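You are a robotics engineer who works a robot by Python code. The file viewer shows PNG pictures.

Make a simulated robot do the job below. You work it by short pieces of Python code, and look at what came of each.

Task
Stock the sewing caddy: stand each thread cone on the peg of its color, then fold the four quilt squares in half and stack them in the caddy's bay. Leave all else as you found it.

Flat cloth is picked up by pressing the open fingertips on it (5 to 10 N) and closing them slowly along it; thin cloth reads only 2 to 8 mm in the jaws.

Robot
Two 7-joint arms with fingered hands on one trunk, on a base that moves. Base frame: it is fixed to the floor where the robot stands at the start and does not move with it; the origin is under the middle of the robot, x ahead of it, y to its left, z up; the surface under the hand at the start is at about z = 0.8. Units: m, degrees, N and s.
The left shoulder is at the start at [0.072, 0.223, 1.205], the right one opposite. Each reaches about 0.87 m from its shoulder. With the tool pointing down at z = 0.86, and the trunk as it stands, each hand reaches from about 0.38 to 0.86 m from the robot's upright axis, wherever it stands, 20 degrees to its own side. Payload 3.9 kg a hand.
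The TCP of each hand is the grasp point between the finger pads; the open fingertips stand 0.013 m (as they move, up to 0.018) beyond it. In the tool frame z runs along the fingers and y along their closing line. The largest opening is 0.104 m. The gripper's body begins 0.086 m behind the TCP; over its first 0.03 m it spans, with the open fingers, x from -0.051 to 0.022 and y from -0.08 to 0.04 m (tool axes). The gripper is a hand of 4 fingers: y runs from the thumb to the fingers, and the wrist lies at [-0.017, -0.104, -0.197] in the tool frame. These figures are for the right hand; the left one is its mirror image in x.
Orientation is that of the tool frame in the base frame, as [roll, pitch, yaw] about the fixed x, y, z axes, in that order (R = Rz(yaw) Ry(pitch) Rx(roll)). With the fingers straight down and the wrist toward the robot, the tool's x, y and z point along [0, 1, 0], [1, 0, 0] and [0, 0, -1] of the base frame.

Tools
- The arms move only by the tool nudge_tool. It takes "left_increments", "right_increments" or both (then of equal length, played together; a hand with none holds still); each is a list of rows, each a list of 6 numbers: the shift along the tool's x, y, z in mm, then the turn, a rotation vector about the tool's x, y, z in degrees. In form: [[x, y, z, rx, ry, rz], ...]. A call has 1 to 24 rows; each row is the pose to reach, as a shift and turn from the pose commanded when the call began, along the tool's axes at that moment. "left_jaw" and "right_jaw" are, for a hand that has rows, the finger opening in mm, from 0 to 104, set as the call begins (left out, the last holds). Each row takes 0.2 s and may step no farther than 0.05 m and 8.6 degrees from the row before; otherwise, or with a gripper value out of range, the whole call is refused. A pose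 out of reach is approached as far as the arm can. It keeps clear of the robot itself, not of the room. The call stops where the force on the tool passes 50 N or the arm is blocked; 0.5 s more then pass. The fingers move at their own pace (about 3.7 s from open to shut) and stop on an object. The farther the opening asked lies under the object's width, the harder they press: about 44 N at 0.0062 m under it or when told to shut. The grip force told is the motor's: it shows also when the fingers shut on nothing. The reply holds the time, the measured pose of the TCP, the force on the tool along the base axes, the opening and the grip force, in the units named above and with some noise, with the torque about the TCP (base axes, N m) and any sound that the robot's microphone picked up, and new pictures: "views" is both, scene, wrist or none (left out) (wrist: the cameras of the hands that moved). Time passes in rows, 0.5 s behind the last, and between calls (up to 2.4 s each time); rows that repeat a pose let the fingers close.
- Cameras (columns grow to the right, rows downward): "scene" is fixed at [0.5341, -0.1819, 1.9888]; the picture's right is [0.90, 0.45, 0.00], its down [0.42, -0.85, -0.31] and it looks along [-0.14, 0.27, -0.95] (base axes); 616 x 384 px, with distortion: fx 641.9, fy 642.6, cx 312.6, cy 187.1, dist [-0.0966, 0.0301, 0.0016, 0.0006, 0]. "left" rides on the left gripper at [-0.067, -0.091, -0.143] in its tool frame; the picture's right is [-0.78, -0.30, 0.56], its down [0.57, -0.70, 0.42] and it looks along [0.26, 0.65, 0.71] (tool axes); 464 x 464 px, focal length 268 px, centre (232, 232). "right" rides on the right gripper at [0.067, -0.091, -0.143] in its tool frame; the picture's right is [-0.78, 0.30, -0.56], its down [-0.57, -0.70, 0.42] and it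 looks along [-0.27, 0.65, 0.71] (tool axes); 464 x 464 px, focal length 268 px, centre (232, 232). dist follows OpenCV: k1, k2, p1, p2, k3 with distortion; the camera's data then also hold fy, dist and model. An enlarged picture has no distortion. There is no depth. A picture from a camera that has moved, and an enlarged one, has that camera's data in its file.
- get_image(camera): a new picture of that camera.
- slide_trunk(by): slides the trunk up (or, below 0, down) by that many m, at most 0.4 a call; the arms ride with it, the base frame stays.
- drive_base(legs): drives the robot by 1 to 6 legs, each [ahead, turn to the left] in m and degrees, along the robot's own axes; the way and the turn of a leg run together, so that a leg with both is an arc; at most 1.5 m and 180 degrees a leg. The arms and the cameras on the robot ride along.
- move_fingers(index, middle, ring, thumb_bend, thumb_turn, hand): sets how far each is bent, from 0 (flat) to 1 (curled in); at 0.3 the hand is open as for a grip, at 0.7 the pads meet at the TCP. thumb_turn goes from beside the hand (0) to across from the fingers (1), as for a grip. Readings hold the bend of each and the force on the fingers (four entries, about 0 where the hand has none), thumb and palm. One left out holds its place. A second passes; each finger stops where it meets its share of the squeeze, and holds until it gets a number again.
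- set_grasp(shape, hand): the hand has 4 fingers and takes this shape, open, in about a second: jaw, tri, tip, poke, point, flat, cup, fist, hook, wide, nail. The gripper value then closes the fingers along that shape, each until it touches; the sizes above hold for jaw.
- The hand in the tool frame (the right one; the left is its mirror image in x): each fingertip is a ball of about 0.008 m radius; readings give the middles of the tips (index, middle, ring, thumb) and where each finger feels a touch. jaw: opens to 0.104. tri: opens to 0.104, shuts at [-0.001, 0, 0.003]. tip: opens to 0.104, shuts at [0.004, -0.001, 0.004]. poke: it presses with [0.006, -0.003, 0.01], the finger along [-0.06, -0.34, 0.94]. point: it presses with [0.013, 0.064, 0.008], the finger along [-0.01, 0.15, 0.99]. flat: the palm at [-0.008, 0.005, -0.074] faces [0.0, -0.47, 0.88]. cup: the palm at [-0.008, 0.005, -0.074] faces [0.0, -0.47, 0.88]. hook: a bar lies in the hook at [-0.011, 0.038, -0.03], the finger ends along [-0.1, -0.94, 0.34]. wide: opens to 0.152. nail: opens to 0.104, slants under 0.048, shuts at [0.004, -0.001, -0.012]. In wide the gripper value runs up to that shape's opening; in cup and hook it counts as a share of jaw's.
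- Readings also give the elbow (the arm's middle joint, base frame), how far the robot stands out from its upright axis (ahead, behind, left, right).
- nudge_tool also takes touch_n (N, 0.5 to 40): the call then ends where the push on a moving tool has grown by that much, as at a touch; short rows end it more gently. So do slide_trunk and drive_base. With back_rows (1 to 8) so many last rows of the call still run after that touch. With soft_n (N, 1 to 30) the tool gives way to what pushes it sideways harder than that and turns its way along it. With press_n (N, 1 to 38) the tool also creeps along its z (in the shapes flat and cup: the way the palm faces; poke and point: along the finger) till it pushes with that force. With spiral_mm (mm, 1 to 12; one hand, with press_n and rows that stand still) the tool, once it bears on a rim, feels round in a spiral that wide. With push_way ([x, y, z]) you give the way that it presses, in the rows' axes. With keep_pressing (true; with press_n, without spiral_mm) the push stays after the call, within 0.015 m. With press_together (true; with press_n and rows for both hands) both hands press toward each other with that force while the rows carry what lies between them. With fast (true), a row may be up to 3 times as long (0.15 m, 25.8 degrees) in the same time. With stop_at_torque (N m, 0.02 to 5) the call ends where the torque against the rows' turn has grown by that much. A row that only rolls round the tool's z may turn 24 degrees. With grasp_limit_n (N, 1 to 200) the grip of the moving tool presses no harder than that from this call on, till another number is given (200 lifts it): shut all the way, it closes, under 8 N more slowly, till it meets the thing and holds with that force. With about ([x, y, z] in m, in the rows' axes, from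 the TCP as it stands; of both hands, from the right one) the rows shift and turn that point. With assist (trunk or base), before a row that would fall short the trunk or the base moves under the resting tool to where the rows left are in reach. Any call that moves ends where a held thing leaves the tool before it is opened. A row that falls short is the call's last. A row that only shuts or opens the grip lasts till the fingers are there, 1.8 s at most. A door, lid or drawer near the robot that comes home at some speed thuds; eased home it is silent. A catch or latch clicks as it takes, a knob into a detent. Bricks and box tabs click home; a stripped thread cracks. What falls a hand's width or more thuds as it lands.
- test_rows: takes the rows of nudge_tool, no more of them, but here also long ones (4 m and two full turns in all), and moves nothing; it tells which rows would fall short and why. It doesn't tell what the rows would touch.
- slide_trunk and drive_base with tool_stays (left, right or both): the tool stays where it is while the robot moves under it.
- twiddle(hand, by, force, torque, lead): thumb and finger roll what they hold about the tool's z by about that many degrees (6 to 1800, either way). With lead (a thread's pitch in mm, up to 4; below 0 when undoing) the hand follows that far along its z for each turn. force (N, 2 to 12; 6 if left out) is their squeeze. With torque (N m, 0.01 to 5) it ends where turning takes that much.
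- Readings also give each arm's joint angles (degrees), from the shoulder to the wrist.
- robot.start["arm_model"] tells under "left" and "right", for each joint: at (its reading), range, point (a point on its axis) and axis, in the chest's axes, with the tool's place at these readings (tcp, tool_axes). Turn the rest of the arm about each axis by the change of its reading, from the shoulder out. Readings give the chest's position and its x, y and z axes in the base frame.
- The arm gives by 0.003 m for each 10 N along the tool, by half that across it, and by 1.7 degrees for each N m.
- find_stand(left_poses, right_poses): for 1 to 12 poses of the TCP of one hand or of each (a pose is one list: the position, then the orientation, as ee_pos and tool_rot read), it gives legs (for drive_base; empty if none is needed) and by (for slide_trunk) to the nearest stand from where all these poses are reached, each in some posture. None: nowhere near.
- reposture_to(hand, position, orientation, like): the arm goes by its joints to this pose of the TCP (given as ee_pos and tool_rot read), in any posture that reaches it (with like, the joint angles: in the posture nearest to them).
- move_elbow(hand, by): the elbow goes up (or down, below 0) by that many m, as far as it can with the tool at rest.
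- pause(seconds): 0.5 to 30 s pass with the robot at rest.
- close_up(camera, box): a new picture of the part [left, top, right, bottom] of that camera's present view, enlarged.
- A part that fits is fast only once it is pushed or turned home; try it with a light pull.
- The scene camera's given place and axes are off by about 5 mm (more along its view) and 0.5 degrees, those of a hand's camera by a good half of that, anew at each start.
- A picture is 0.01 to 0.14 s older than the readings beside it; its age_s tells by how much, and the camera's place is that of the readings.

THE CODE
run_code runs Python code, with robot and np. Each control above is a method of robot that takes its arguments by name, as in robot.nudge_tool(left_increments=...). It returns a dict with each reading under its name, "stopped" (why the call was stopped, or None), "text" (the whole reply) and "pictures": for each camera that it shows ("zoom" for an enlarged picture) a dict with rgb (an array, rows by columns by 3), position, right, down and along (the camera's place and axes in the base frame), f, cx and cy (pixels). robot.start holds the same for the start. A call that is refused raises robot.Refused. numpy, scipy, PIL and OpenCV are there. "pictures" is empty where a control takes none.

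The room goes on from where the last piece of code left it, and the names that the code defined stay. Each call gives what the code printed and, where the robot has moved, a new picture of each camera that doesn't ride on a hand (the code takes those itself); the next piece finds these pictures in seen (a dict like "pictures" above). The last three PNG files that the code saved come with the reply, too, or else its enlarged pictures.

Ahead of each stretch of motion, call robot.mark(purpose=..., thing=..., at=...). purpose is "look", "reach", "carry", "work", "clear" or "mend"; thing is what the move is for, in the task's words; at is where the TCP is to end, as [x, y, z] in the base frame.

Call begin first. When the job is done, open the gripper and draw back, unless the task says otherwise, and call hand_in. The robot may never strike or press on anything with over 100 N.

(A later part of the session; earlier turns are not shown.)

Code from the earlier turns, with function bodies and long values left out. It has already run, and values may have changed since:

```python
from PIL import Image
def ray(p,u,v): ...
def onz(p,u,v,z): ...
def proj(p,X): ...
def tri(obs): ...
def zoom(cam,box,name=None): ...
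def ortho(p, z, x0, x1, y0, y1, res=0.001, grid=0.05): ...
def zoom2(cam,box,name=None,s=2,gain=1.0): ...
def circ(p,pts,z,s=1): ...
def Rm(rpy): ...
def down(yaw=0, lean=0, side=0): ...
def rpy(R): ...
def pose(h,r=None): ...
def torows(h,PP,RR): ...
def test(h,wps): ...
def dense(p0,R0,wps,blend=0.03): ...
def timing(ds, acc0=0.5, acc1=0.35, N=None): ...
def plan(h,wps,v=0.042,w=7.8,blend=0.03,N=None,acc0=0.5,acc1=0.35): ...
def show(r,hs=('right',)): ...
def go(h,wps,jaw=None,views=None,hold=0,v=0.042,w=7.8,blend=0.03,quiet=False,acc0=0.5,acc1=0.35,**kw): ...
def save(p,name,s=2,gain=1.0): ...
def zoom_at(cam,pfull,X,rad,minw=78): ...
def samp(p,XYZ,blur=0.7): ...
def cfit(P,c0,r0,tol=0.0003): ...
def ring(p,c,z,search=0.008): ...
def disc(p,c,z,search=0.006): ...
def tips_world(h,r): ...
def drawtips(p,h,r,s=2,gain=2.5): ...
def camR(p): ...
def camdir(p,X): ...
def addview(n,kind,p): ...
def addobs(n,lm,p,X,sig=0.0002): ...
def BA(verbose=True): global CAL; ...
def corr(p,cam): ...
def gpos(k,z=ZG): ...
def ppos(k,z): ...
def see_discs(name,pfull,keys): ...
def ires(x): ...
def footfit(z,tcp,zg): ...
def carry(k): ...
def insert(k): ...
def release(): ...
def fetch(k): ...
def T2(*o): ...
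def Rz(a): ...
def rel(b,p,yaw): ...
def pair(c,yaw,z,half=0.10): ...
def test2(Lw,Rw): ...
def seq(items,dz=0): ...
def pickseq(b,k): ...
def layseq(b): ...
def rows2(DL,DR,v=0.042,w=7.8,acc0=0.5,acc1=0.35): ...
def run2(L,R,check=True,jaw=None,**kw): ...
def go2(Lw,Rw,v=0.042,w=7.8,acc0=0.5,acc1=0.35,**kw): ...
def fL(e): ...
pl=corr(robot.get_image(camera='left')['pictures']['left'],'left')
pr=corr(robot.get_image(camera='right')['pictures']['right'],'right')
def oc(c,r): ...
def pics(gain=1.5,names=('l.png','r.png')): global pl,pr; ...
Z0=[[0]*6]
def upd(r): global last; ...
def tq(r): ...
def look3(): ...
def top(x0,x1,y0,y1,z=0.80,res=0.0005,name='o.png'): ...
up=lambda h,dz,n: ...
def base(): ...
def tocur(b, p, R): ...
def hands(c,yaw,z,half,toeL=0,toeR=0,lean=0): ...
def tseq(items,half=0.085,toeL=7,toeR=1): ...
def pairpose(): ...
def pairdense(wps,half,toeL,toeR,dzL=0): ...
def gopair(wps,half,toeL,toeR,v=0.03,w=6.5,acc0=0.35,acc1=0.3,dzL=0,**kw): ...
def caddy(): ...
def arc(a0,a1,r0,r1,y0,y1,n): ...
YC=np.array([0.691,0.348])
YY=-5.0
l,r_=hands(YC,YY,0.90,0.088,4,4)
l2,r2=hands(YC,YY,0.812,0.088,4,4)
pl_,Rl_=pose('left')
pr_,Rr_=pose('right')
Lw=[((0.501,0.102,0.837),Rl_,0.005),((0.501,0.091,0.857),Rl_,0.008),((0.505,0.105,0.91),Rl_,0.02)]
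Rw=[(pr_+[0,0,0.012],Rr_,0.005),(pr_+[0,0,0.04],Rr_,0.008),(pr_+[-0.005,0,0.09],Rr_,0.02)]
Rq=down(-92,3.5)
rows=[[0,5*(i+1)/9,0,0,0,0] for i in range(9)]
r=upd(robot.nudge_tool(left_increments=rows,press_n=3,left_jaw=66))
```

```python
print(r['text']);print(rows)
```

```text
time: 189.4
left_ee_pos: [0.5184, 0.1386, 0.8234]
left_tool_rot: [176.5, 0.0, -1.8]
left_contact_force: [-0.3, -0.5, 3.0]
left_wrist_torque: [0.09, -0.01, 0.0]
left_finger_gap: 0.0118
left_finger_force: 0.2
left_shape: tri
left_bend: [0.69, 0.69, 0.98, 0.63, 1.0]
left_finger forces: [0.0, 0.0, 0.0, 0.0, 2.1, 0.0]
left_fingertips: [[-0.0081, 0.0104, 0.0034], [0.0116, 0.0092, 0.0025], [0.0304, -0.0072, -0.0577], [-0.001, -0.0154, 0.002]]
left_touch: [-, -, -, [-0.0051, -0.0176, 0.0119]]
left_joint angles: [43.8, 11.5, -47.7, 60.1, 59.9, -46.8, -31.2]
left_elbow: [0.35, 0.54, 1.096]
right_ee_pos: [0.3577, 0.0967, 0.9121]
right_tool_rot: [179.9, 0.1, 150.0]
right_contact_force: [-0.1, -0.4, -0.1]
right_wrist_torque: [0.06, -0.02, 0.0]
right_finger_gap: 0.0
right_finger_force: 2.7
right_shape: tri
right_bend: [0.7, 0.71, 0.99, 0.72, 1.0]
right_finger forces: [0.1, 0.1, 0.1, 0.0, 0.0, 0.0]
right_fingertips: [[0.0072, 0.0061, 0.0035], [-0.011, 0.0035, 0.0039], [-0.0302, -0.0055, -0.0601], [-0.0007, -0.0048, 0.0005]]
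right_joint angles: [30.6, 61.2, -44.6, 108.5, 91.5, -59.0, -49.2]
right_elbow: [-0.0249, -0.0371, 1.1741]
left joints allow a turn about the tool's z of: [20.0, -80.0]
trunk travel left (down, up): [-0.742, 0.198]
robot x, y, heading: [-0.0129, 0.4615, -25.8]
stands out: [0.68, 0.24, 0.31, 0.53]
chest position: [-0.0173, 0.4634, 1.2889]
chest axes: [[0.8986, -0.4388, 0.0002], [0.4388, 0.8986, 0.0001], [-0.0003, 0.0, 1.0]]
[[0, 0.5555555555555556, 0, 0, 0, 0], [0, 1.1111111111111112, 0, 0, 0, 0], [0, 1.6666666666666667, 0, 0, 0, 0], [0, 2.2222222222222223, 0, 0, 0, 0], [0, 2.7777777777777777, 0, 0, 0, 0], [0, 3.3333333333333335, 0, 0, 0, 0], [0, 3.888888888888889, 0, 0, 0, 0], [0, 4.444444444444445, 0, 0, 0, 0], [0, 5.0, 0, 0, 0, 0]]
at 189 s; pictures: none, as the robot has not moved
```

```python
robot.mark(purpose='mend',thing='blue quilt square',at=[0.518,0.145,0.823])
r=upd(robot.nudge_tool(left_increments=[[0,0,0,3.5,0,0]]*3,press_n=3));show(r,('left',));tq(r)
rows=[[0,-9*(i+1)/6,0,0,0,0] for i in range(6)]
r=upd(robot.nudge_tool(left_increments=rows,left_jaw=46.0));show(r,('left',));tq(r)
zoom2('left',[164,164,364,364],'a.png',gain=1.8);zs=top(0.24,0.61,0.0,0.33,0.82,0.0004)
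```

```text
t 190.3 stopped None
left [0.5179 0.139  0.8234] [179.9, -0.2, -1.8] F [-0.5, -1.0, 2.7] gap 0.0107 grip 0.9 ff [0.0, 0.0, 0.1, 0.0, 0.0, 0.0] q [45.6, 10.5, -49.0, 58.4, 58.2, -49.0, -28.6]
{'left_wrist_torque': [0.09, -0.03, 0.0], 'left_fingertips': [[-0.0081, 0.0104, 0.0034], [0.0116, 0.0092, 0.0025], [0.0298, -0.0072, -0.0559], [-0.0004, -0.0161, 0.0026]], 'right_wrist_torque': [0.06, -0.04, -0.02], 'right_fingertips': [[0.0072, 0.0061, 0.0035], [-0.011, 0.0035, 0.0039], [-0.0302, -0.0055, -0.0601], [-0.0007, -0.0048, 0.0005]]}
t 191.9 stopped None
left [0.5177 0.1466 0.8234] [179.9, -0.2, -1.8] F [-0.8, -1.2, 3.7] gap 0.0485 grip 0.1 ff [0.0, 0.1, 0.0, 0.0, 2.1, 0.1] q [44.3, 11.9, -48.8, 60.9, 57.7, -49.5, -28.1]
{'left_wrist_torque': [0.15, -0.05, 0.03], 'left_fingertips': [[-0.0098, 0.0322, 0.0038], [0.0108, 0.0315, 0.0031], [0.0308, -0.0065, -0.0543], [-0.0002, -0.0325, 0.0033]], 'left_touch': [None, None, None, [-0.0041, -0.0364, 0.0131]], 'right_wrist_torque': [0.04, -0.03, 0.0], 'right_fingertips': [[0.0072, 0.0061, 0.0035], [-0.011, 0.0035, 0.0039], [-0.0302, -0.0055, -0.0601], [-0.0007, -0.0048, 0.0005]]}
at 192 s; pictures: scene, a.png, o.png
```

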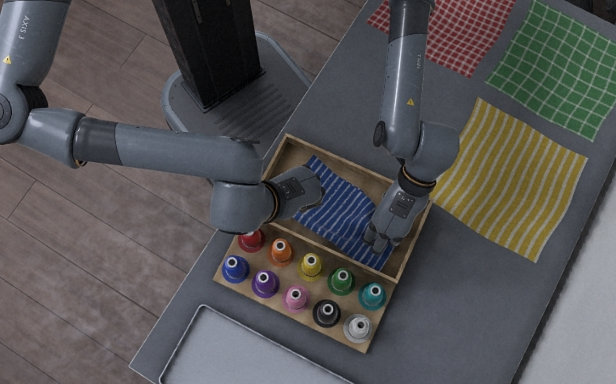

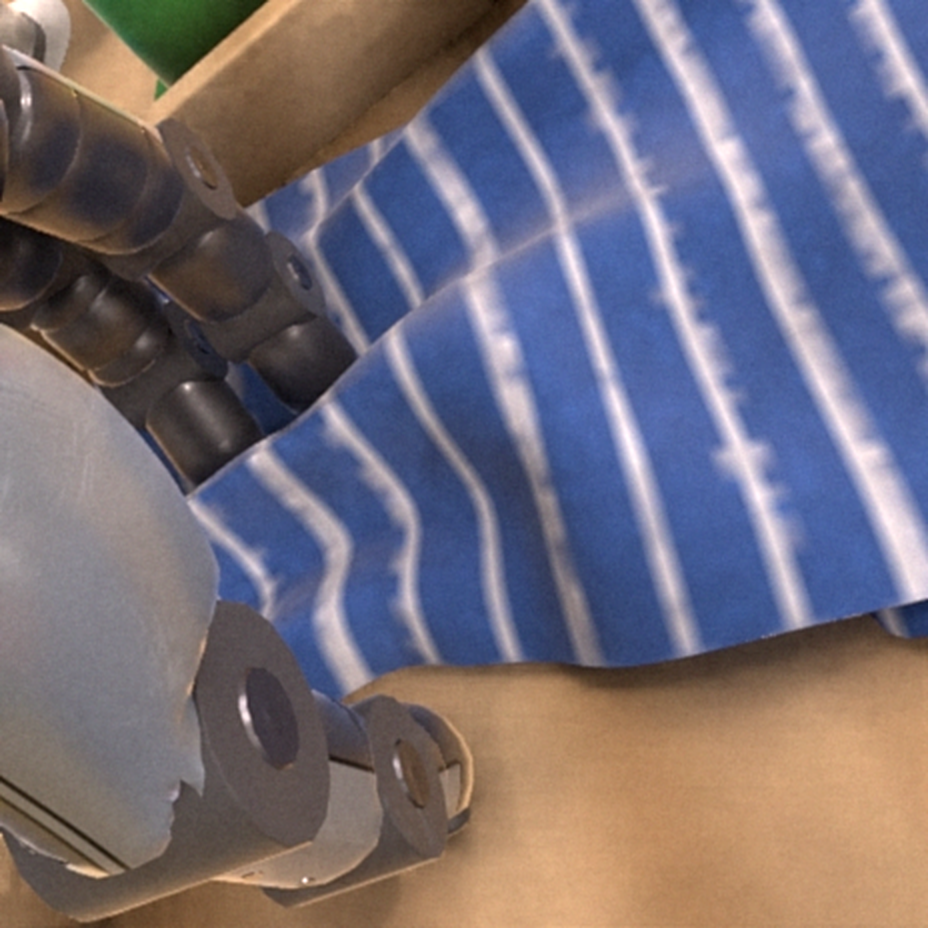

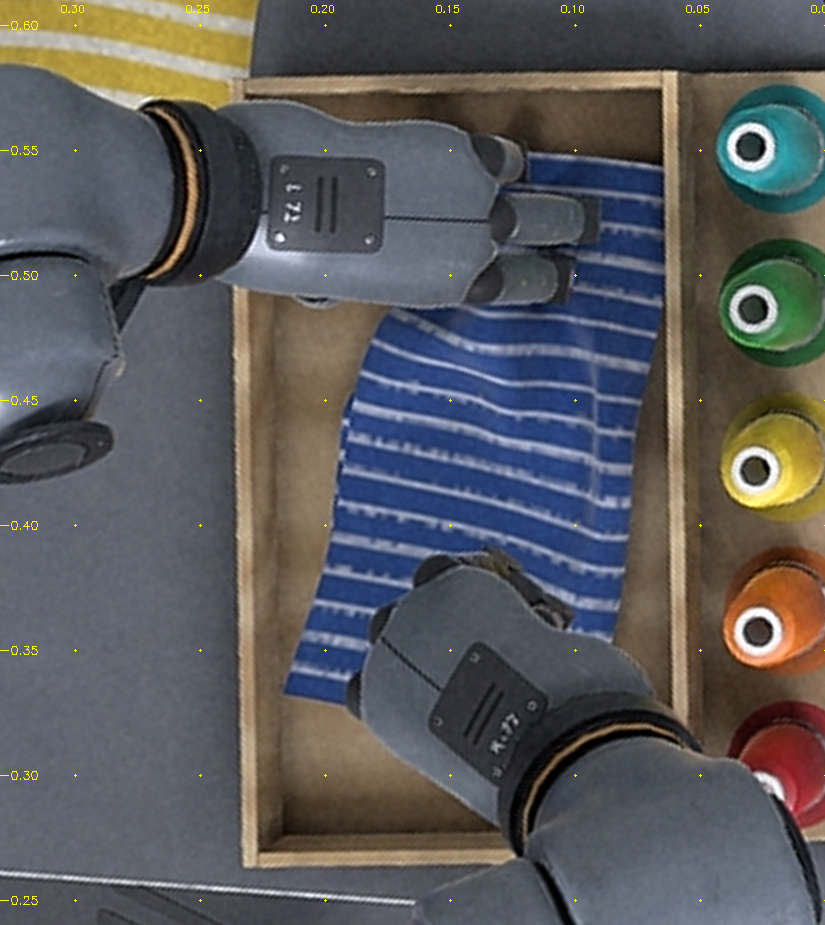

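```python
Rq=down(-92,0.3)
r=go('left',[((0.519,0.145,0.84),Rq,0.006),((0.521,0.134,0.842),Rq,0.006),((0.521,0.133,0.825),Rq)],jaw=28.0,v=0.009)
r=upd(robot.nudge_tool(left_increments=Z0*3,press_n=3.5));show(r,('left',));tq(r)
zoom2('left',[164,184,364,384],'a.png',gain=1.8)
```

```text
t 193.9 stopped None
left [0.5215 0.1341 0.824 ] [179.8, 0.2, -1.8] F [0.0, -0.3, 0.9] gap 0.0274 grip 0.0 ff [0.0, 0.0, 0.1, 0.0, 0.1, 0.0] q [47.0, 9.3, -48.4, 55.5, 59.6, -48.9, -30.2]
t 194.7 stopped None
left [0.5216 0.1337 0.8238] [179.8, 0.2, -1.8] F [-0.2, 0.1, 4.5] gap 0.0278 grip 0.1 ff [0.1, 0.0, 0.0, 0.0, 0.0, 0.0] q [47.1, 9.1, -48.4, 55.1, 59.7, -48.8, -30.4]
{'left_wrist_torque': [0.17, -0.02, -0.01], 'left_fingertips': [[-0.0087, 0.0221, 0.0043], [0.0107, 0.0215, 0.0035], [0.0308, -0.0065, -0.0543], [0.0004, -0.0231, 0.0029]], 'right_wrist_torque': [0.05, -0.04, 0.0], 'right_fingertips': [[0.007, 0.0065, 0.0037], [-0.011, 0.0035, 0.0039], [-0.0302, -0.0055, -0.0601], [-0.0007, -0.0048, 0.0005]]}
at 195 s; pictures: scene, a.png
```

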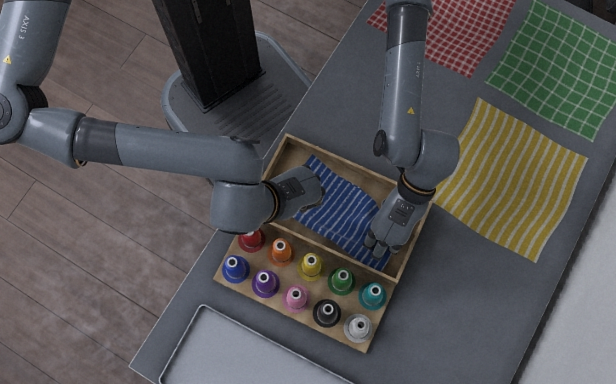

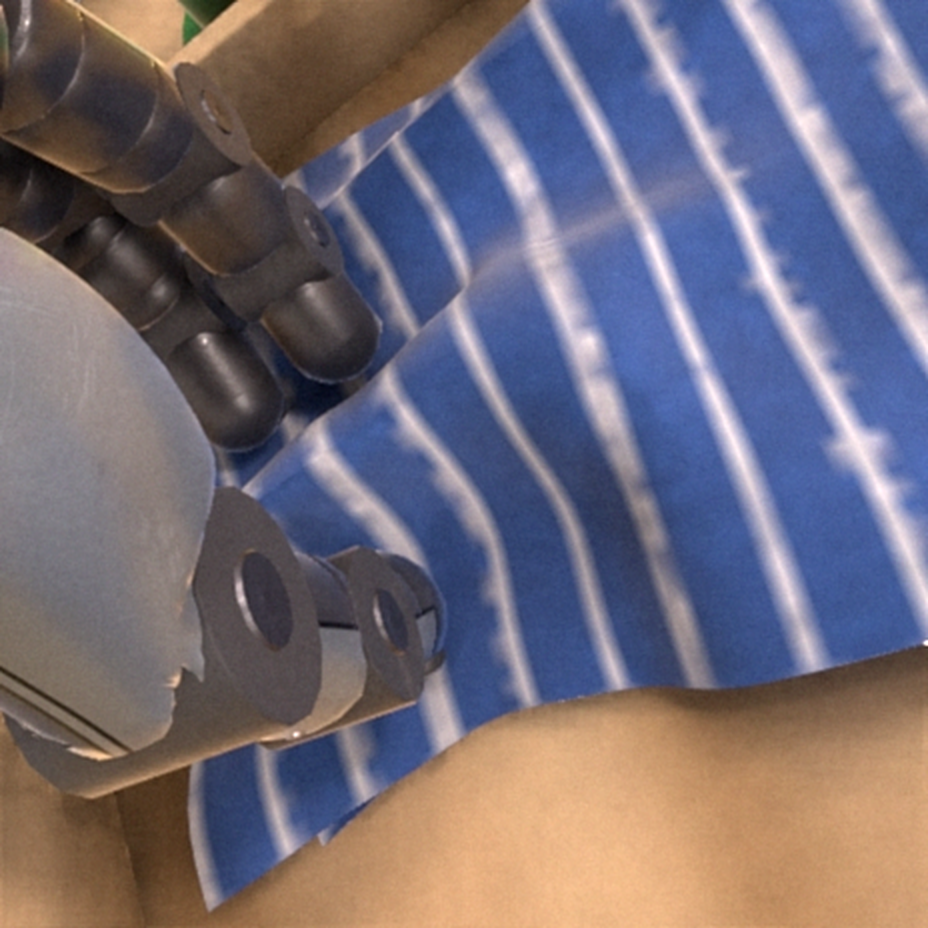

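```python
rows=[[0,-25*(i+1)/6,0,0,0,0] for i in range(6)]
r=upd(robot.nudge_tool(left_increments=rows,left_jaw=46.0));show(r,('left',));tq(r)
zoom2('left',[164,184,364,384],'a.png',gain=1.8);zs=top(0.24,0.61,0.0,0.33,0.82,0.0004)
```

```text
t 196.3 stopped None
left [0.5223 0.1592 0.8221] [179.8, 0.3, -1.8] F [0.0, -0.3, 0.7] gap 0.0215 grip 4.1 ff [0.1, 0.1, 0.1, 0.0, 0.1, 0.1] q [43.1, 13.5, -47.8, 62.5, 58.5, -50.3, -29.3]
{'left_wrist_torque': [0.08, -0.01, -0.02], 'left_fingertips': [[-0.0084, 0.0142, 0.0019], [0.0116, 0.0182, 0.0025], [0.0301, -0.0075, -0.0594], [-0.0003, -0.0065, -0.0008]], 'right_wrist_torque': [0.06, -0.04, -0.01], 'right_fingertips': [[0.007, 0.0065, 0.0037], [-0.011, 0.0035, 0.0039], [-0.0302, -0.0055, -0.0601], [-0.0007, -0.0048, 0.0005]]}
at 197 s; pictures: scene, a.png, o.png
```

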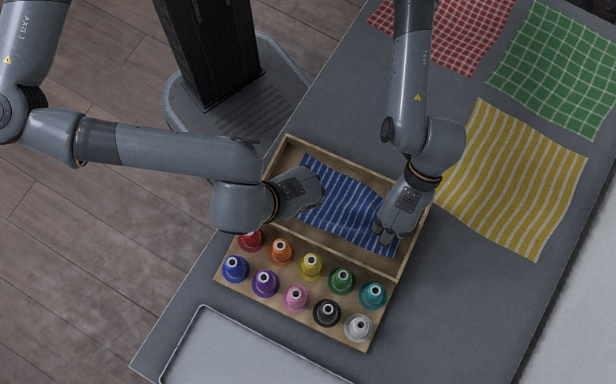

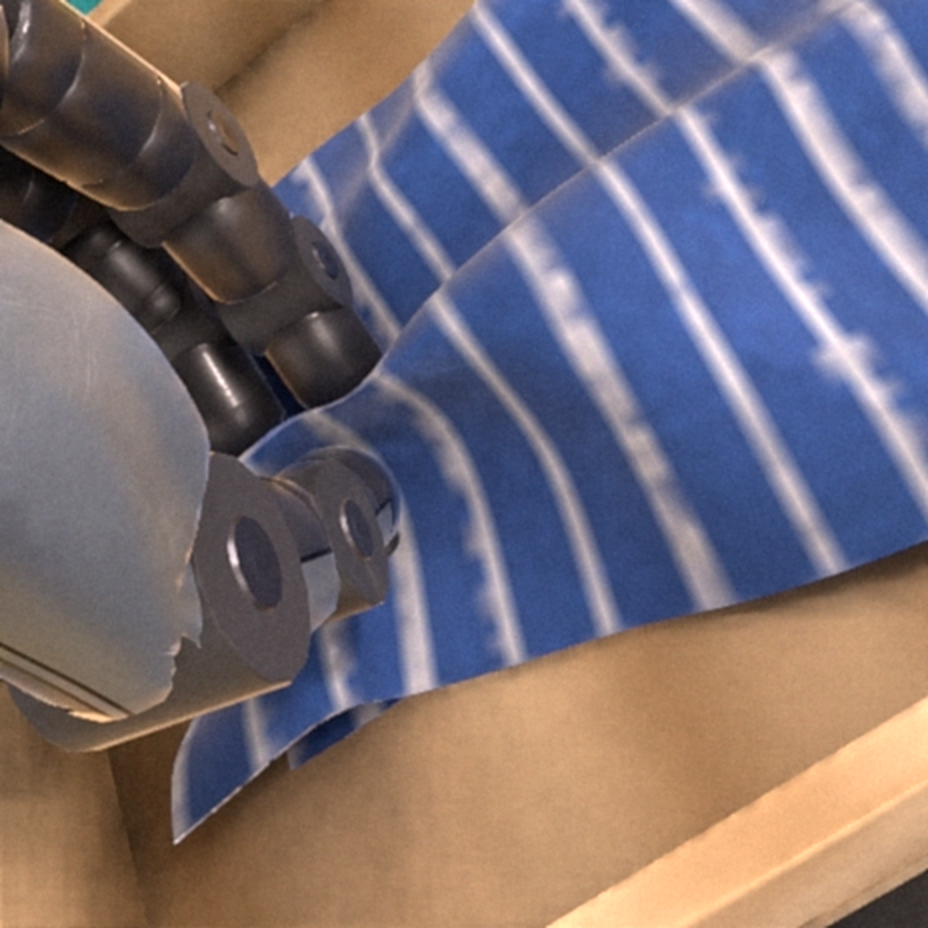

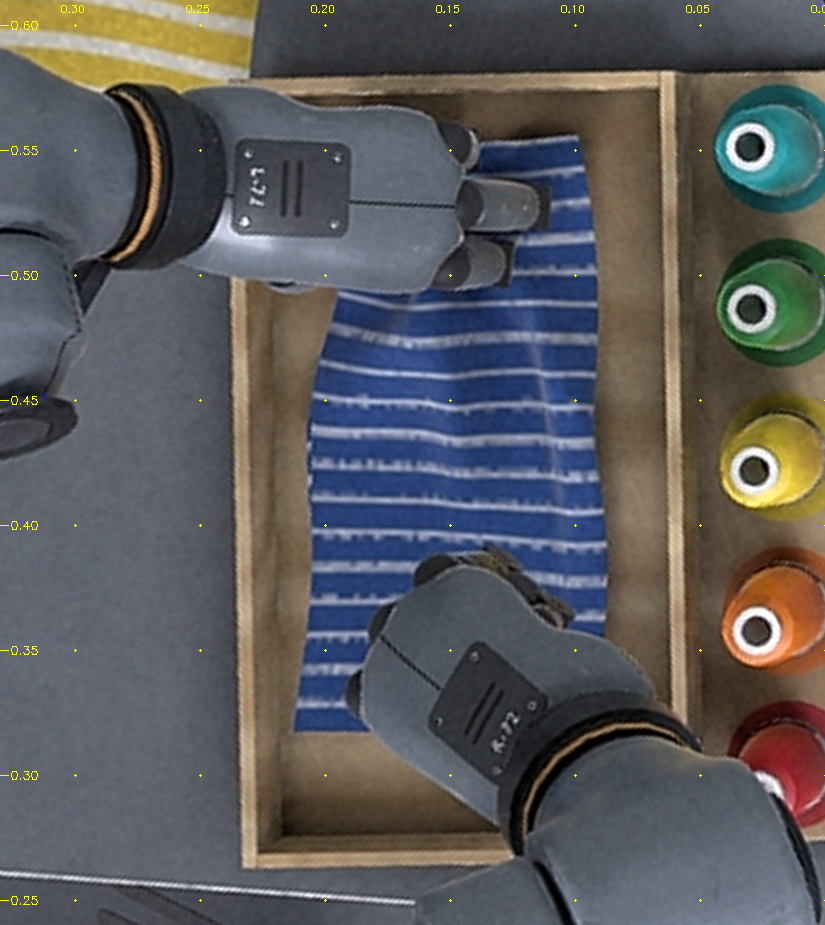

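```python
robot.mark(purpose='clear',thing='blue quilt square',at=[0.522,0.16,0.875])
p,R=pose('left')
rows=torows('left',[p+[0,0,dz] for dz in (0.004,0.006,0.008,0.014,0.028,0.042,0.05)],[R]*7)
r=upd(robot.nudge_tool(left_increments=rows,left_jaw=46.0));show(r,('left',));tq(r)
za=corr(zoom2('left',[184,214,384,414],'a.png',gain=1.8),'left');zs=top(0.24,0.61,0.0,0.33,0.82,0.0004)
```

```text
t 198.5 stopped None
left [0.523  0.1593 0.8723] [179.8, 0.3, -1.8] F [0.0, -0.3, 0.1] gap 0.0448 grip 0.1 ff [0.0, 0.0, 0.0, 0.0, 0.0, 0.0] q [43.4, 17.1, -46.0, 71.9, 57.0, -56.2, -23.8]
{'left_wrist_torque': [0.05, -0.01, -0.01], 'left_fingertips': [[-0.0101, 0.0311, 0.0034], [0.0109, 0.031, 0.0039], [0.0304, -0.0069, -0.0542], [0.0003, -0.0317, 0.0029]], 'right_wrist_torque': [0.05, -0.02, 0.0], 'right_fingertips': [[0.0072, 0.0062, 0.0053], [-0.011, 0.0035, 0.0039], [-0.0302, -0.0055, -0.0601], [-0.0007, -0.0048, 0.0005]]}
at 198 s; pictures: scene, a.png, o.png
```

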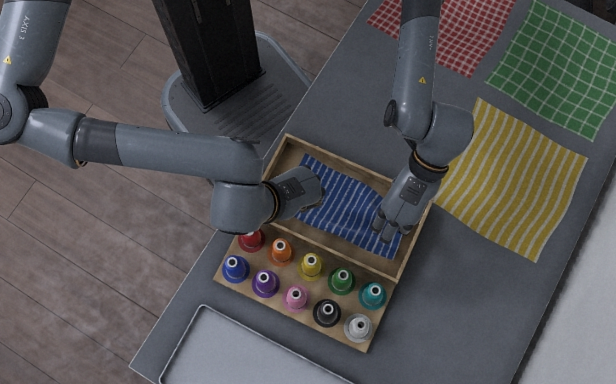

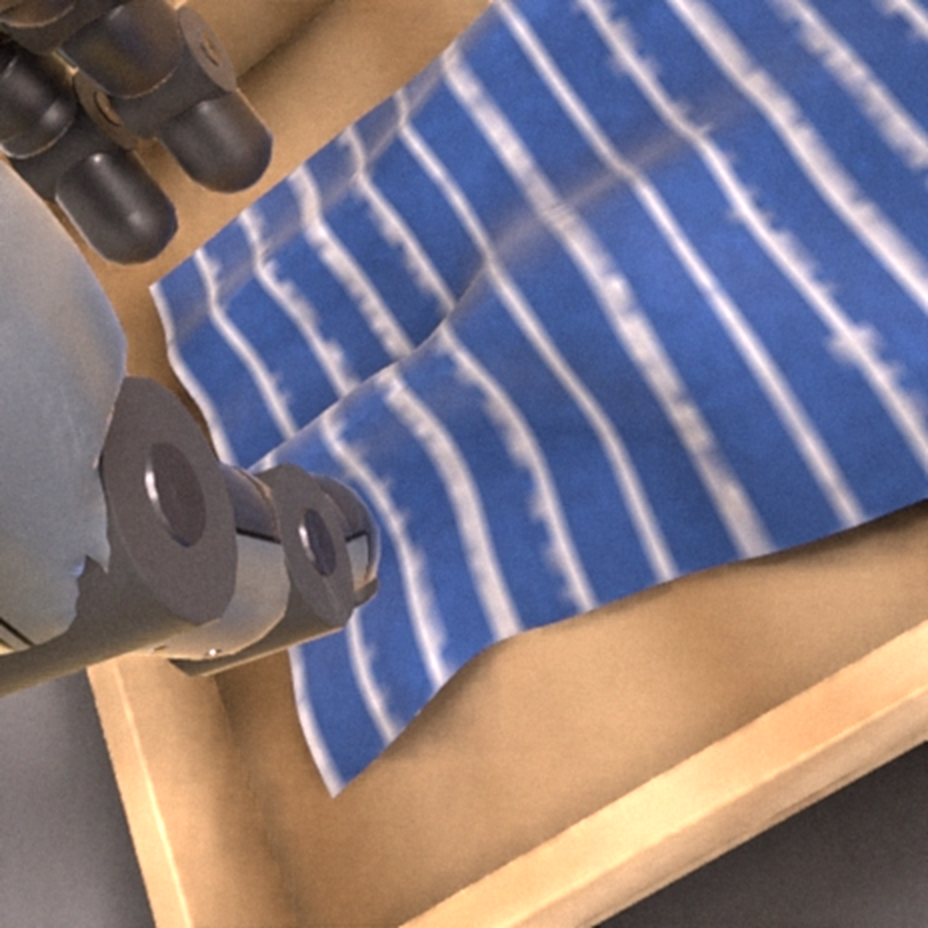

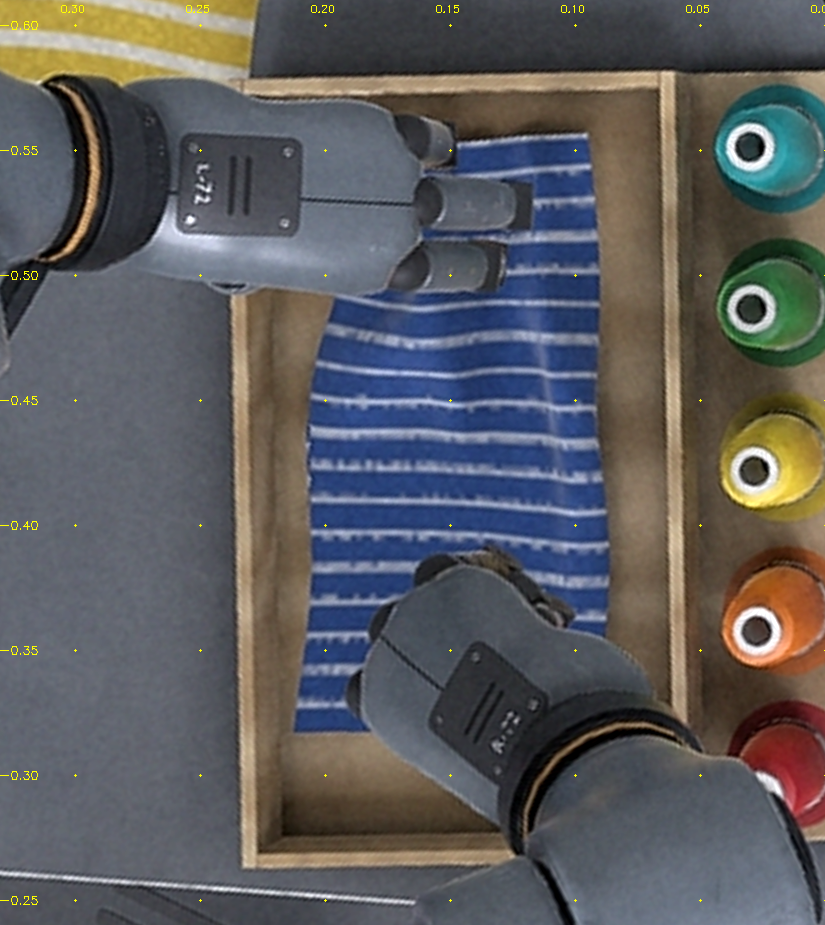

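```python
for uv in ((330,410),(390,372),(445,325)): print([onz(za,uv[0]/2,uv[1]/2,z) for z in (0.822,0.828)])
X=onz(za,360/2,392/2,0.826);print(X)
Rq=down(-92,2.5);c=np.array([X[0],X[1]-0.031,0.8245])
robot.mark(purpose='work',thing='blue quilt square',at=c.tolist())
r=go('left',[(c+[0,-0.002,0.03],Rq,0.015),(c,Rq)],v=0.012,acc1=0.25);tq(r)
za=corr(zoom2('left',[184,214,384,414],'a.png',gain=1.8),'left')
```

```text
[array([0.5323, 0.1551, 0.822 ]), array([0.53  , 0.1582, 0.828 ])]
[array([0.5191, 0.1554, 0.822 ]), array([0.5172, 0.1585, 0.828 ])]
[array([0.5063, 0.1538, 0.822 ]), array([0.5048, 0.157 , 0.828 ])]
[0.5243 0.1575 0.826 ]
t 200.6 stopped None
left [0.5241 0.1264 0.825 ] [177.7, -0.3, -2.4] F [-0.4, -0.5, 2.0] gap 0.0448 grip 0.1 ff [0.0, 0.0, 0.0, 0.0, 0.0, 0.0] q [47.2, 8.3, -47.2, 54.0, 60.8, -47.2, -33.2]
{'left_wrist_torque': [0.12, -0.02, 0.02], 'left_fingertips': [[-0.0101, 0.0311, 0.0034], [0.0109, 0.031, 0.0039], [0.0304, -0.0069, -0.0542], [0.0003, -0.0317, 0.0029]], 'right_wrist_torque': [0.06, -0.04, 0.0], 'right_fingertips': [[0.0062, 0.0064, 0.0037], [-0.011, 0.0035, 0.0039], [-0.0302, -0.0055, -0.0601], [-0.0007, -0.0048, 0.0005]]}
at 201 s; pictures: scene, a.png
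```

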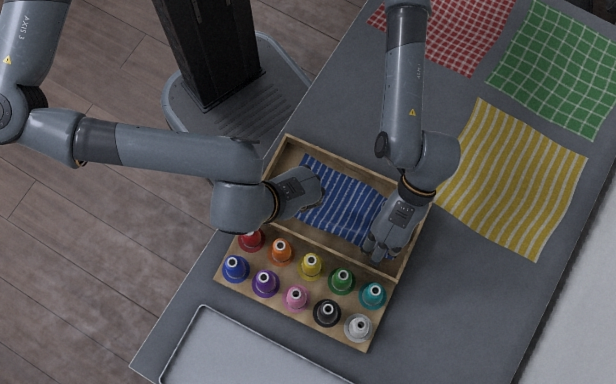

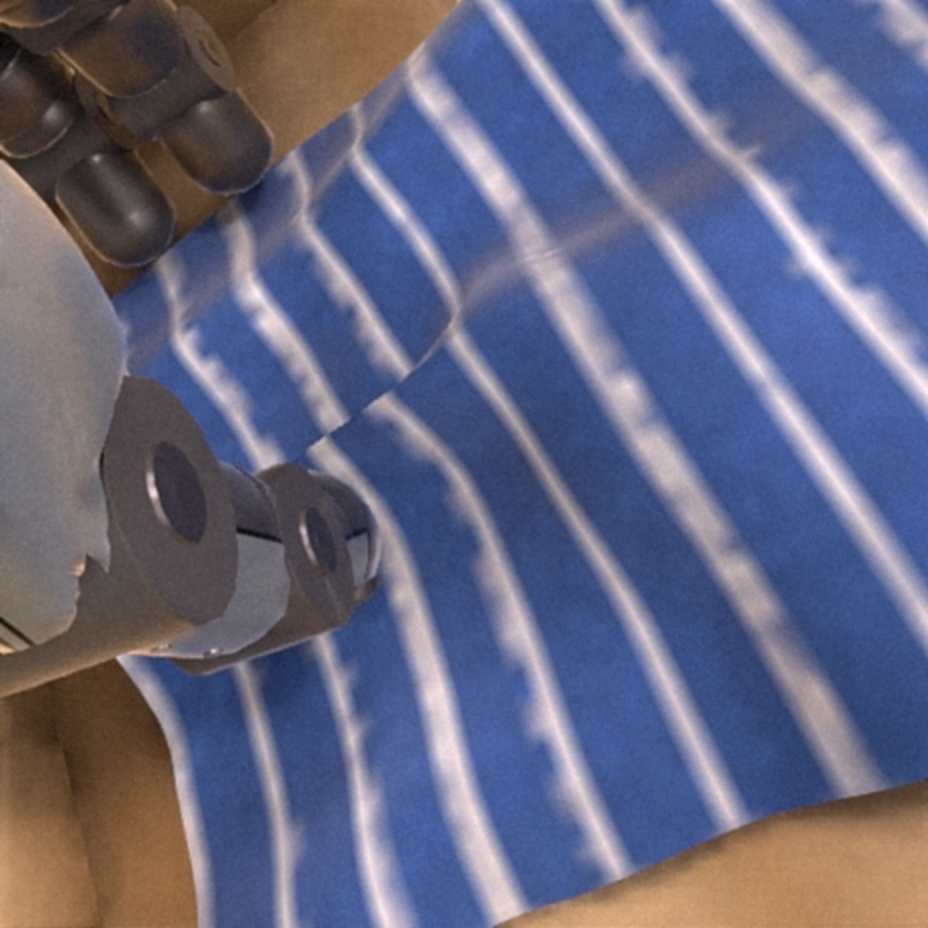

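```python
b0=base();pl_,Rl_=pose('left');pr_,Rr_=pose('right')
YC=np.array([0.6905,0.347]);YY=-5.3
def full(bpick,blay,C,Y,dz):
    Lw=[(pl_+[0,0,0.08],Rl_)];Rw=[(pr_+[0,0,0.01],Rr_)]
    Lw.append(tocur(bpick,(0.60,0.33,0.93+dz),down(-50)));Rw.append(tocur(bpick,(0.50,0.15,0.93+dz),down(30)))
    for b,c,yaw,z,lean in [(bpick,C,Y,0.88,0),(bpick,C,Y,0.808,0),(bpick,C,Y,0.95,0),(blay,(0.48,0.33),-60,0.95,0),(blay,(0.425,0.25),-89,0.945,0),(blay,(0.425,0.17),-89,0.90,-10),(blay,(0.425,0.115),-89,0.865,-20),(blay,(0.425,0.115),-89,0.92,-10)]:
        l,r=hands(c,yaw,z+dz,0.087,4,4,lean);Lw.append(tocur(b,*l));Rw.append(tocur(b,*r))
    return test2(Lw,Rw)
for dz in (0,0.03,0.05,0.07):
    for hp,hl in ((-26,-26),(-15,-26),(-15,-35)):
        print(dz,hp,hl,full((b0[0],b0[1],hp),(b0[0],b0[1],hl),YC,YY,dz))
```

```text
0 -26 -26 right hand would fall short: row 3, 4, 5 (row 3: the arm is stretched; short by 0.011 m and 2.0 degrees; another posture of the arm reaches the last pose; with assist the
0 -15 -26 every row is in reach
0 -15 -35 every row is in reach
0.03 -26 -26 right hand would fall short: row 4, 5 (row 4: the arm is stretched; short by 0.061 m and 0.0 degrees; another posture of the arm reaches the last pose; with assist the ro
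0.03 -15 -26 every row is in reach
0.03 -15 -35 every row is in reach
0.05 -26 -26 right hand would fall short: row 4 (row 4: the arm is stretched; short by 0.046 m and 0.0 degrees; another posture of the arm reaches the last pose; with assist the robot
0.05 -15 -26 every row is in reach
0.05 -15 -35 every row is in reach
0.07 -26 -26 right hand would fall short: row 4 (row 4: the arm is stretched; short by 0.03 m and 0.0 degrees; another posture of the arm reaches the last pose; with assist the robot 
0.07 -15 -26 every row is in reach
0.07 -15 -35 every row is in reach
at 201 s; pictures: scene
```

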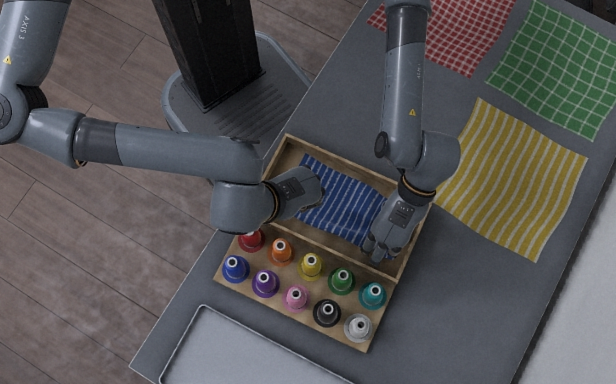

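```python
def pinchposes(C,Y,z,half=0.088,toe=4):
    l,r=pair(C,Y,z,half);return (l,down(Y-toe,-0.1)),(r,down(Y+toe,-0.9))
bp=(b0[0],b0[1],-13)
l,r_=pinchposes(YC,YY,0.89);lc,rc=tocur(bp,*l),tocur(bp,*r_);print(lc[0],rc[0])
robot.mark(purpose='reach',thing='yellow quilt square',at=np.r_[r_[0][:2],0.812].tolist())
r=go2([(pl_+[0,0.003,0.075],Rl_,0.03),((0.60,0.23,0.92),down(-55),0.05),(lc[0]+[0,0,0.01],lc[1])],[(pr_+[0.01,0,0.005],Rr_,0.01),((0.47,0.09,0.92),down(25),0.05),(rc[0]+[0,0,0.01],rc[1])],jaw=52)
r=upd(robot.drive_base(legs=[[0,-13-base()[2]]]));show(r,('left','right'));print(base())
pics();zs=top(0.24,0.61,0.0,0.33,0.82,0.0004)
```

```text
[0.675  0.2777 0.89  ] [0.6203 0.1104 0.89  ]
t 203.7 stopped None
left [0.6744 0.277  0.8989] [-179.8, 0.2, 68.0] F [-0.3, -0.3, 0.5] gap 0.0511 grip 0.0 ff [0.0, 0.0, 0.0, 0.0, 0.0, 0.0] q [36.8, 18.8, -34.5, 71.3, 11.5, -63.6, 43.9]
right [0.6202 0.1105 0.8993] [-178.9, 0.4, 75.8] F [-0.5, -0.5, -0.2] gap 0.0522 grip 0.0 ff [0.0, 0.0, 0.0, 0.0, 0.0, 0.0] q [52.9, 16.7, -53.2, 57.1, 29.9, -53.1, 39.2]
t 205.4 stopped None
left [0.6982 0.4331 0.8987] [-179.8, 0.2, 80.5] F [0.1, -0.3, 0.5] gap 0.0511 grip 0.1 ff [0.0, 0.0, 0.0, 0.1, 0.0, 0.1] q [36.6, 18.9, -34.5, 71.6, 11.5, -63.7, 43.7]
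right [0.6818 0.2577 0.8997] [-178.9, 0.4, 88.4] F [-0.1, -0.6, -0.2] gap 0.0522 grip 0.1 ff [0.0, 0.0, 0.0, 0.1, 0.0, 0.1] q [52.9, 16.6, -53.1, 57.0, 29.9, -53.1, 39.2]
[-0.0168, 0.4618, -13.2]
at 205 s; pictures: scene, lr.png, o.png
```

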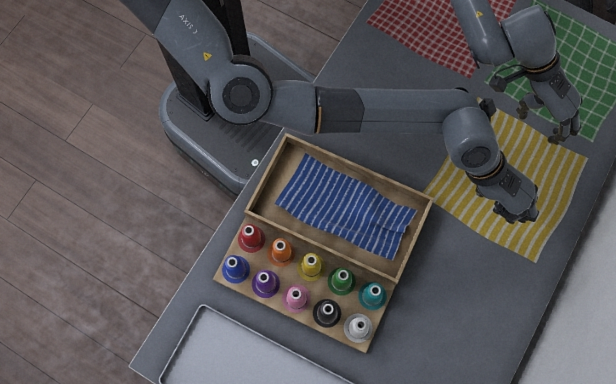

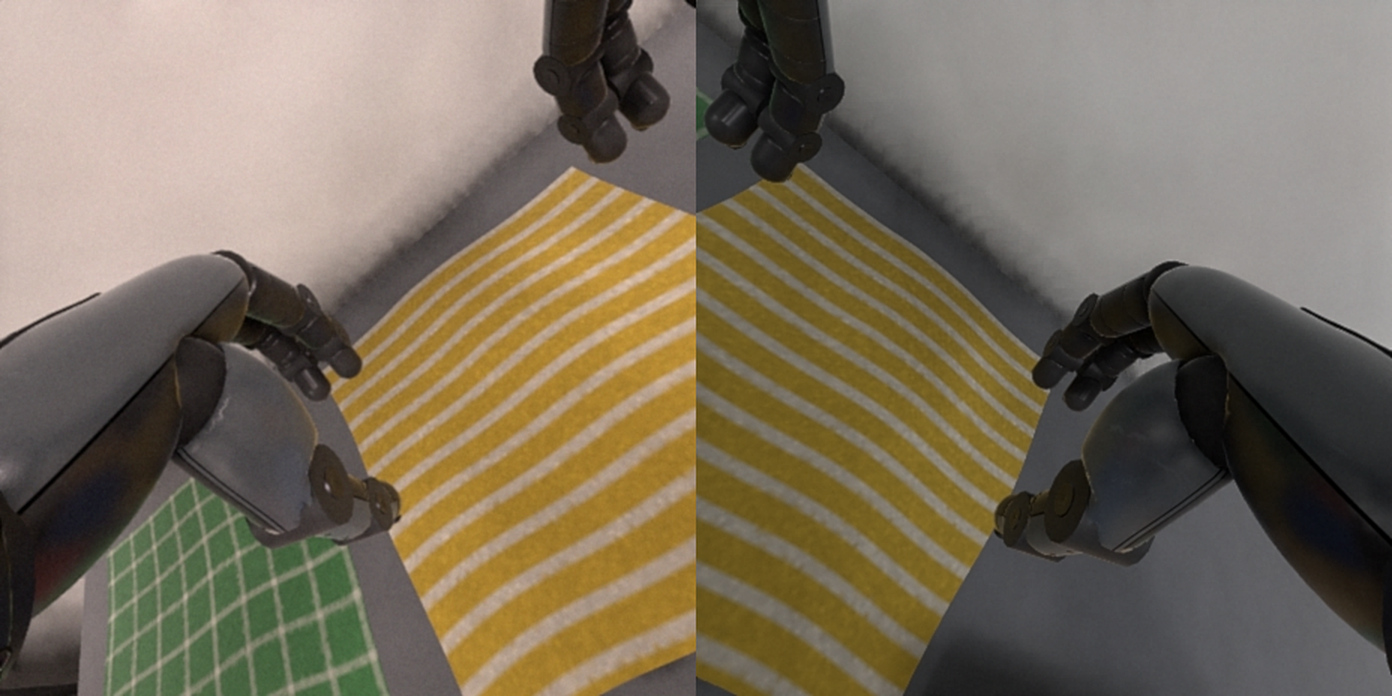

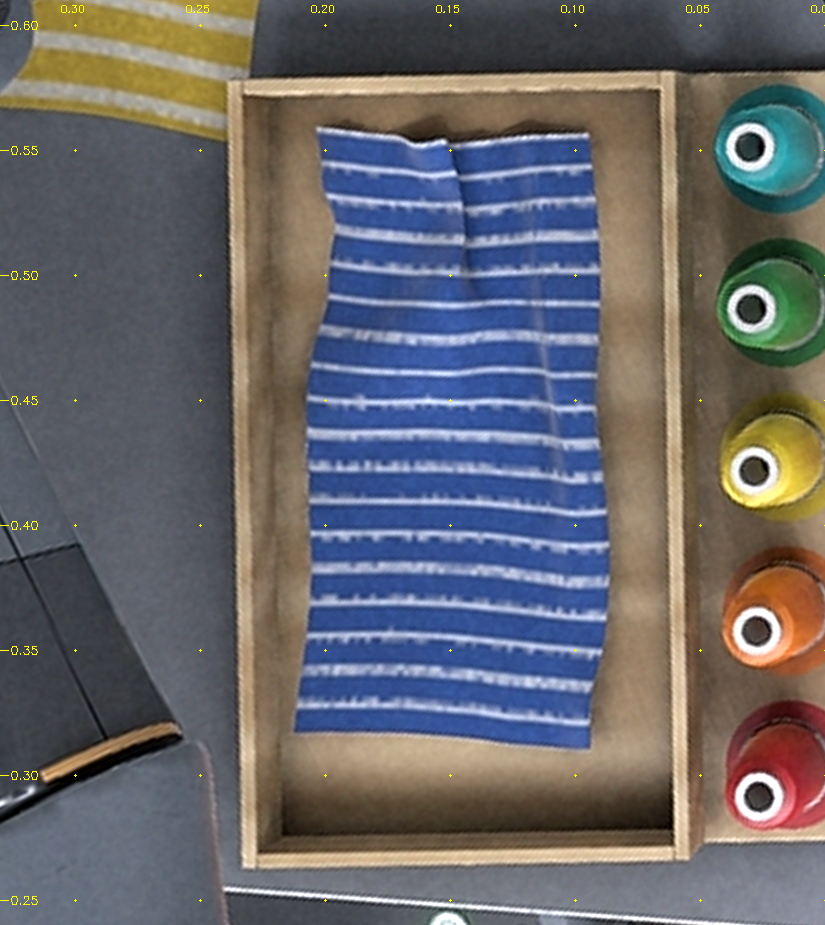

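```python
def both_ortho(x0,x1,y0,y1,z=0.80,res=0.0005,name='a.png'):
    Image.fromarray(np.clip(np.hstack([ortho(pl,z,x0,x1,y0,y1,res),ortho(pr,z,x0,x1,y0,y1,res)])*1.5,0,255).astype(np.uint8)).save(name)
both_ortho(0.53,0.85,0.19,0.52,0.799)
```

```text
at 205 s; pictures: a.png
```

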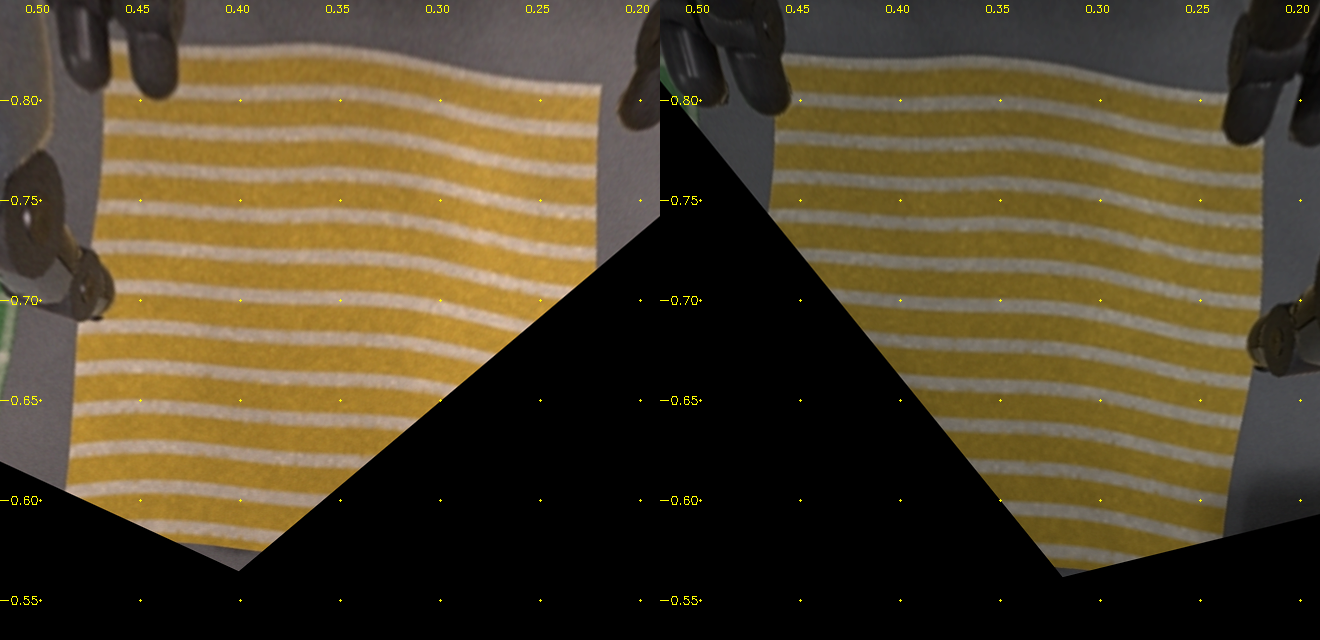

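```python
def press_on(name,Lxy,Rxy,Y,toe=4):
    Lp,Rp=np.r_[Lxy,0.8145],np.r_[Rxy,0.8155];Ql,Qr=down(Y-toe,-0.1),down(Y+toe,-0.9)
    robot.mark(purpose='reach',thing=name+' quilt square',at=np.r_[Rxy,0.812].tolist())
    r=go2([(Lp+[0,0,0.04],Ql),(Lp,Ql)],[(Rp+[0,0,0.04],Qr),(Rp,Qr)],v=0.03,acc1=0.2)
    T0={h:(np.array(r[h+'_wrist_torque']),np.array(r[h+'_contact_force'])) for h in ('left','right')}
    robot.mark(purpose='work',thing=name+' quilt square',at=np.r_[Rxy,0.812].tolist())
    r=run2(Z0*4,Z0*4,check=False,press_n=6);lev={}
    for h in T0:
        t=np.array(r[h+'_wrist_torque'])-T0[h][0];F=np.array(r[h+'_contact_force'])-T0[h][1];R=pose(h)[1]
        t=t-np.cross([0,0,-0.012],F);rr=np.array([-t[1],t[0],0])/F[2];lev[h]=R.inv().apply(rr)[:2]
    print('centre of pressure (tool x,y)',lev);return lev
lev=press_on('yellow',(0.7025,0.439),(0.683,0.262),-5.5)
pics()
```

```text
t 207.8 stopped None
left [0.7026 0.4399 0.8147] [-179.8, 0.2, 80.5] F [-0.3, -0.5, 0.3] gap 0.0511 grip 0.1 ff [0.0, 0.1, 0.0, 0.1, 0.0, 0.0] q [36.7, 14.8, -37.2, 55.5, 8.8, -49.5, 45.4]
right [0.6832 0.2611 0.8155] [-179.3, 0.1, 88.5] F [-0.1, -0.6, -0.2] gap 0.0522 grip 0.1 ff [0.0, 0.0, 0.1, 0.1, 0.0, 0.0] q [54.2, 5.9, -56.8, 33.3, 30.6, -37.2, 36.9]
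t 209.0 stopped None
left [0.7023 0.4398 0.8126] [179.8, 0.1, 80.6] F [0.4, 1.1, 4.8] gap 0.0514 grip 0.1 ff [0.0, 0.0, 0.0, 0.1, 0.0, 0.0] q [36.9, 14.4, -37.4, 54.3, 8.2, -48.6, 45.9]
right [0.6833 0.2616 0.81  ] [-179.4, 0.3, 88.5] F [-0.9, -1.3, 5.8] gap 0.0525 grip 0.0 ff [0.0, 0.0, 0.0, 0.1, 0.1, 0.1] q [55.5, 3.5, -57.5, 28.0, 32.2, -34.6, 35.6]
centre of pressure (tool x,y) {'left': array([-0.0064,  0.0284]), 'right': array([-0.0071, -0.0049])}
at 209 s; pictures: scene, lr.png
```

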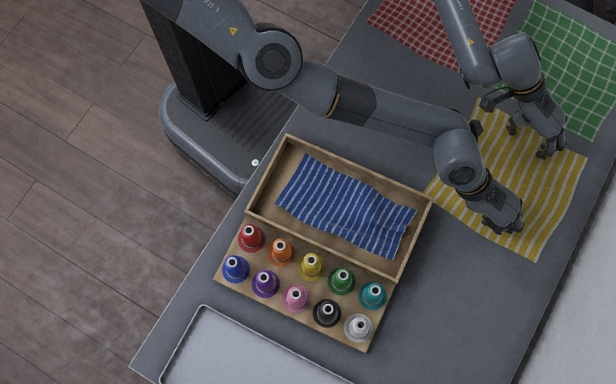

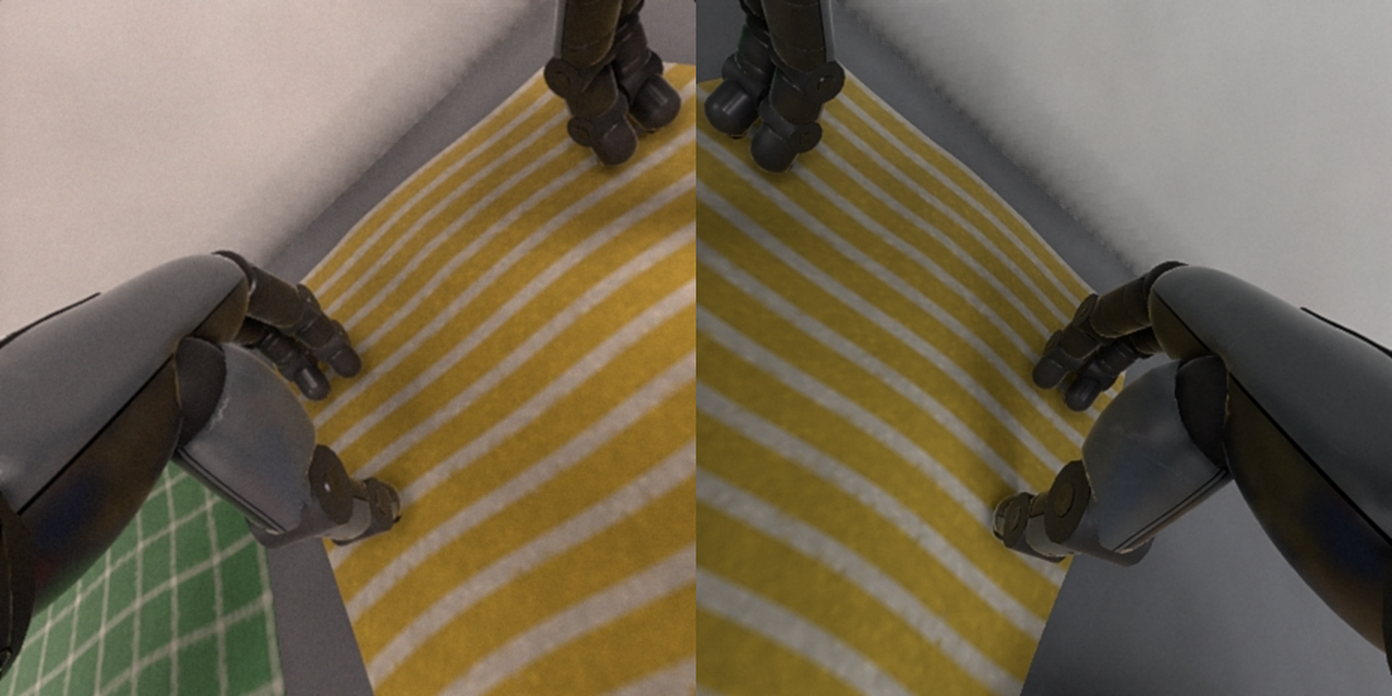

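```python
def close_on(lev):
    rx={h:float(np.clip(-lev[h][1]/0.034*0.6,-0.6,0.6)) if abs(lev[h][1])>0.012 else 0.0 for h in lev}
    r=run2([[0,0,0,rx['left'],0,0]]*10,[[0,0,0,rx['right'],0,0]]*10,check=False,press_n=5.5,jaw=0);tq(r)
close_on(lev)
look3();pics();zs=top(0.53,0.85,0.19,0.52,0.80,0.0005)
```

```text
t 211.7 stopped None
left [0.7025 0.4386 0.8138] [179.4, 0.1, 80.4] F [-0.5, -1.4, 6.5] gap 0.0 grip 22.7 ff [0.0, 0.0, 0.0, 0.1, 0.0, 0.0] q [36.7, 14.5, -37.4, 54.7, 7.9, -48.5, 46.0]
right [0.6826 0.2621 0.808 ] [-179.4, 0.1, 88.5] F [-1.0, -0.1, 3.3] gap 0.0096 grip 44.5 ff [0.1, 0.0, 0.0, 0.0, 0.0, 0.0] q [55.6, 3.2, -57.6, 27.3, 32.5, -34.2, 35.4]
{'left_wrist_torque': [0.07, 0.01, 0.02], 'left_fingertips': [[-0.0079, 0.0077, 0.0036], [0.0104, 0.0019, 0.005], [0.0304, -0.0069, -0.0542], [0.0002, -0.0146, 0.0043]], 'right_wrist_torque': [0.07, 0.0, 0.03], 'right_fingertips': [[0.0084, 0.0152, 0.0016], [-0.011, -0.015, -0.0071], [-0.0295, -0.0067, -0.058], [0.0008, 0.0055, -0.0059]]}
at 213 s; pictures: scene, a.png, lr.png, o.png
```

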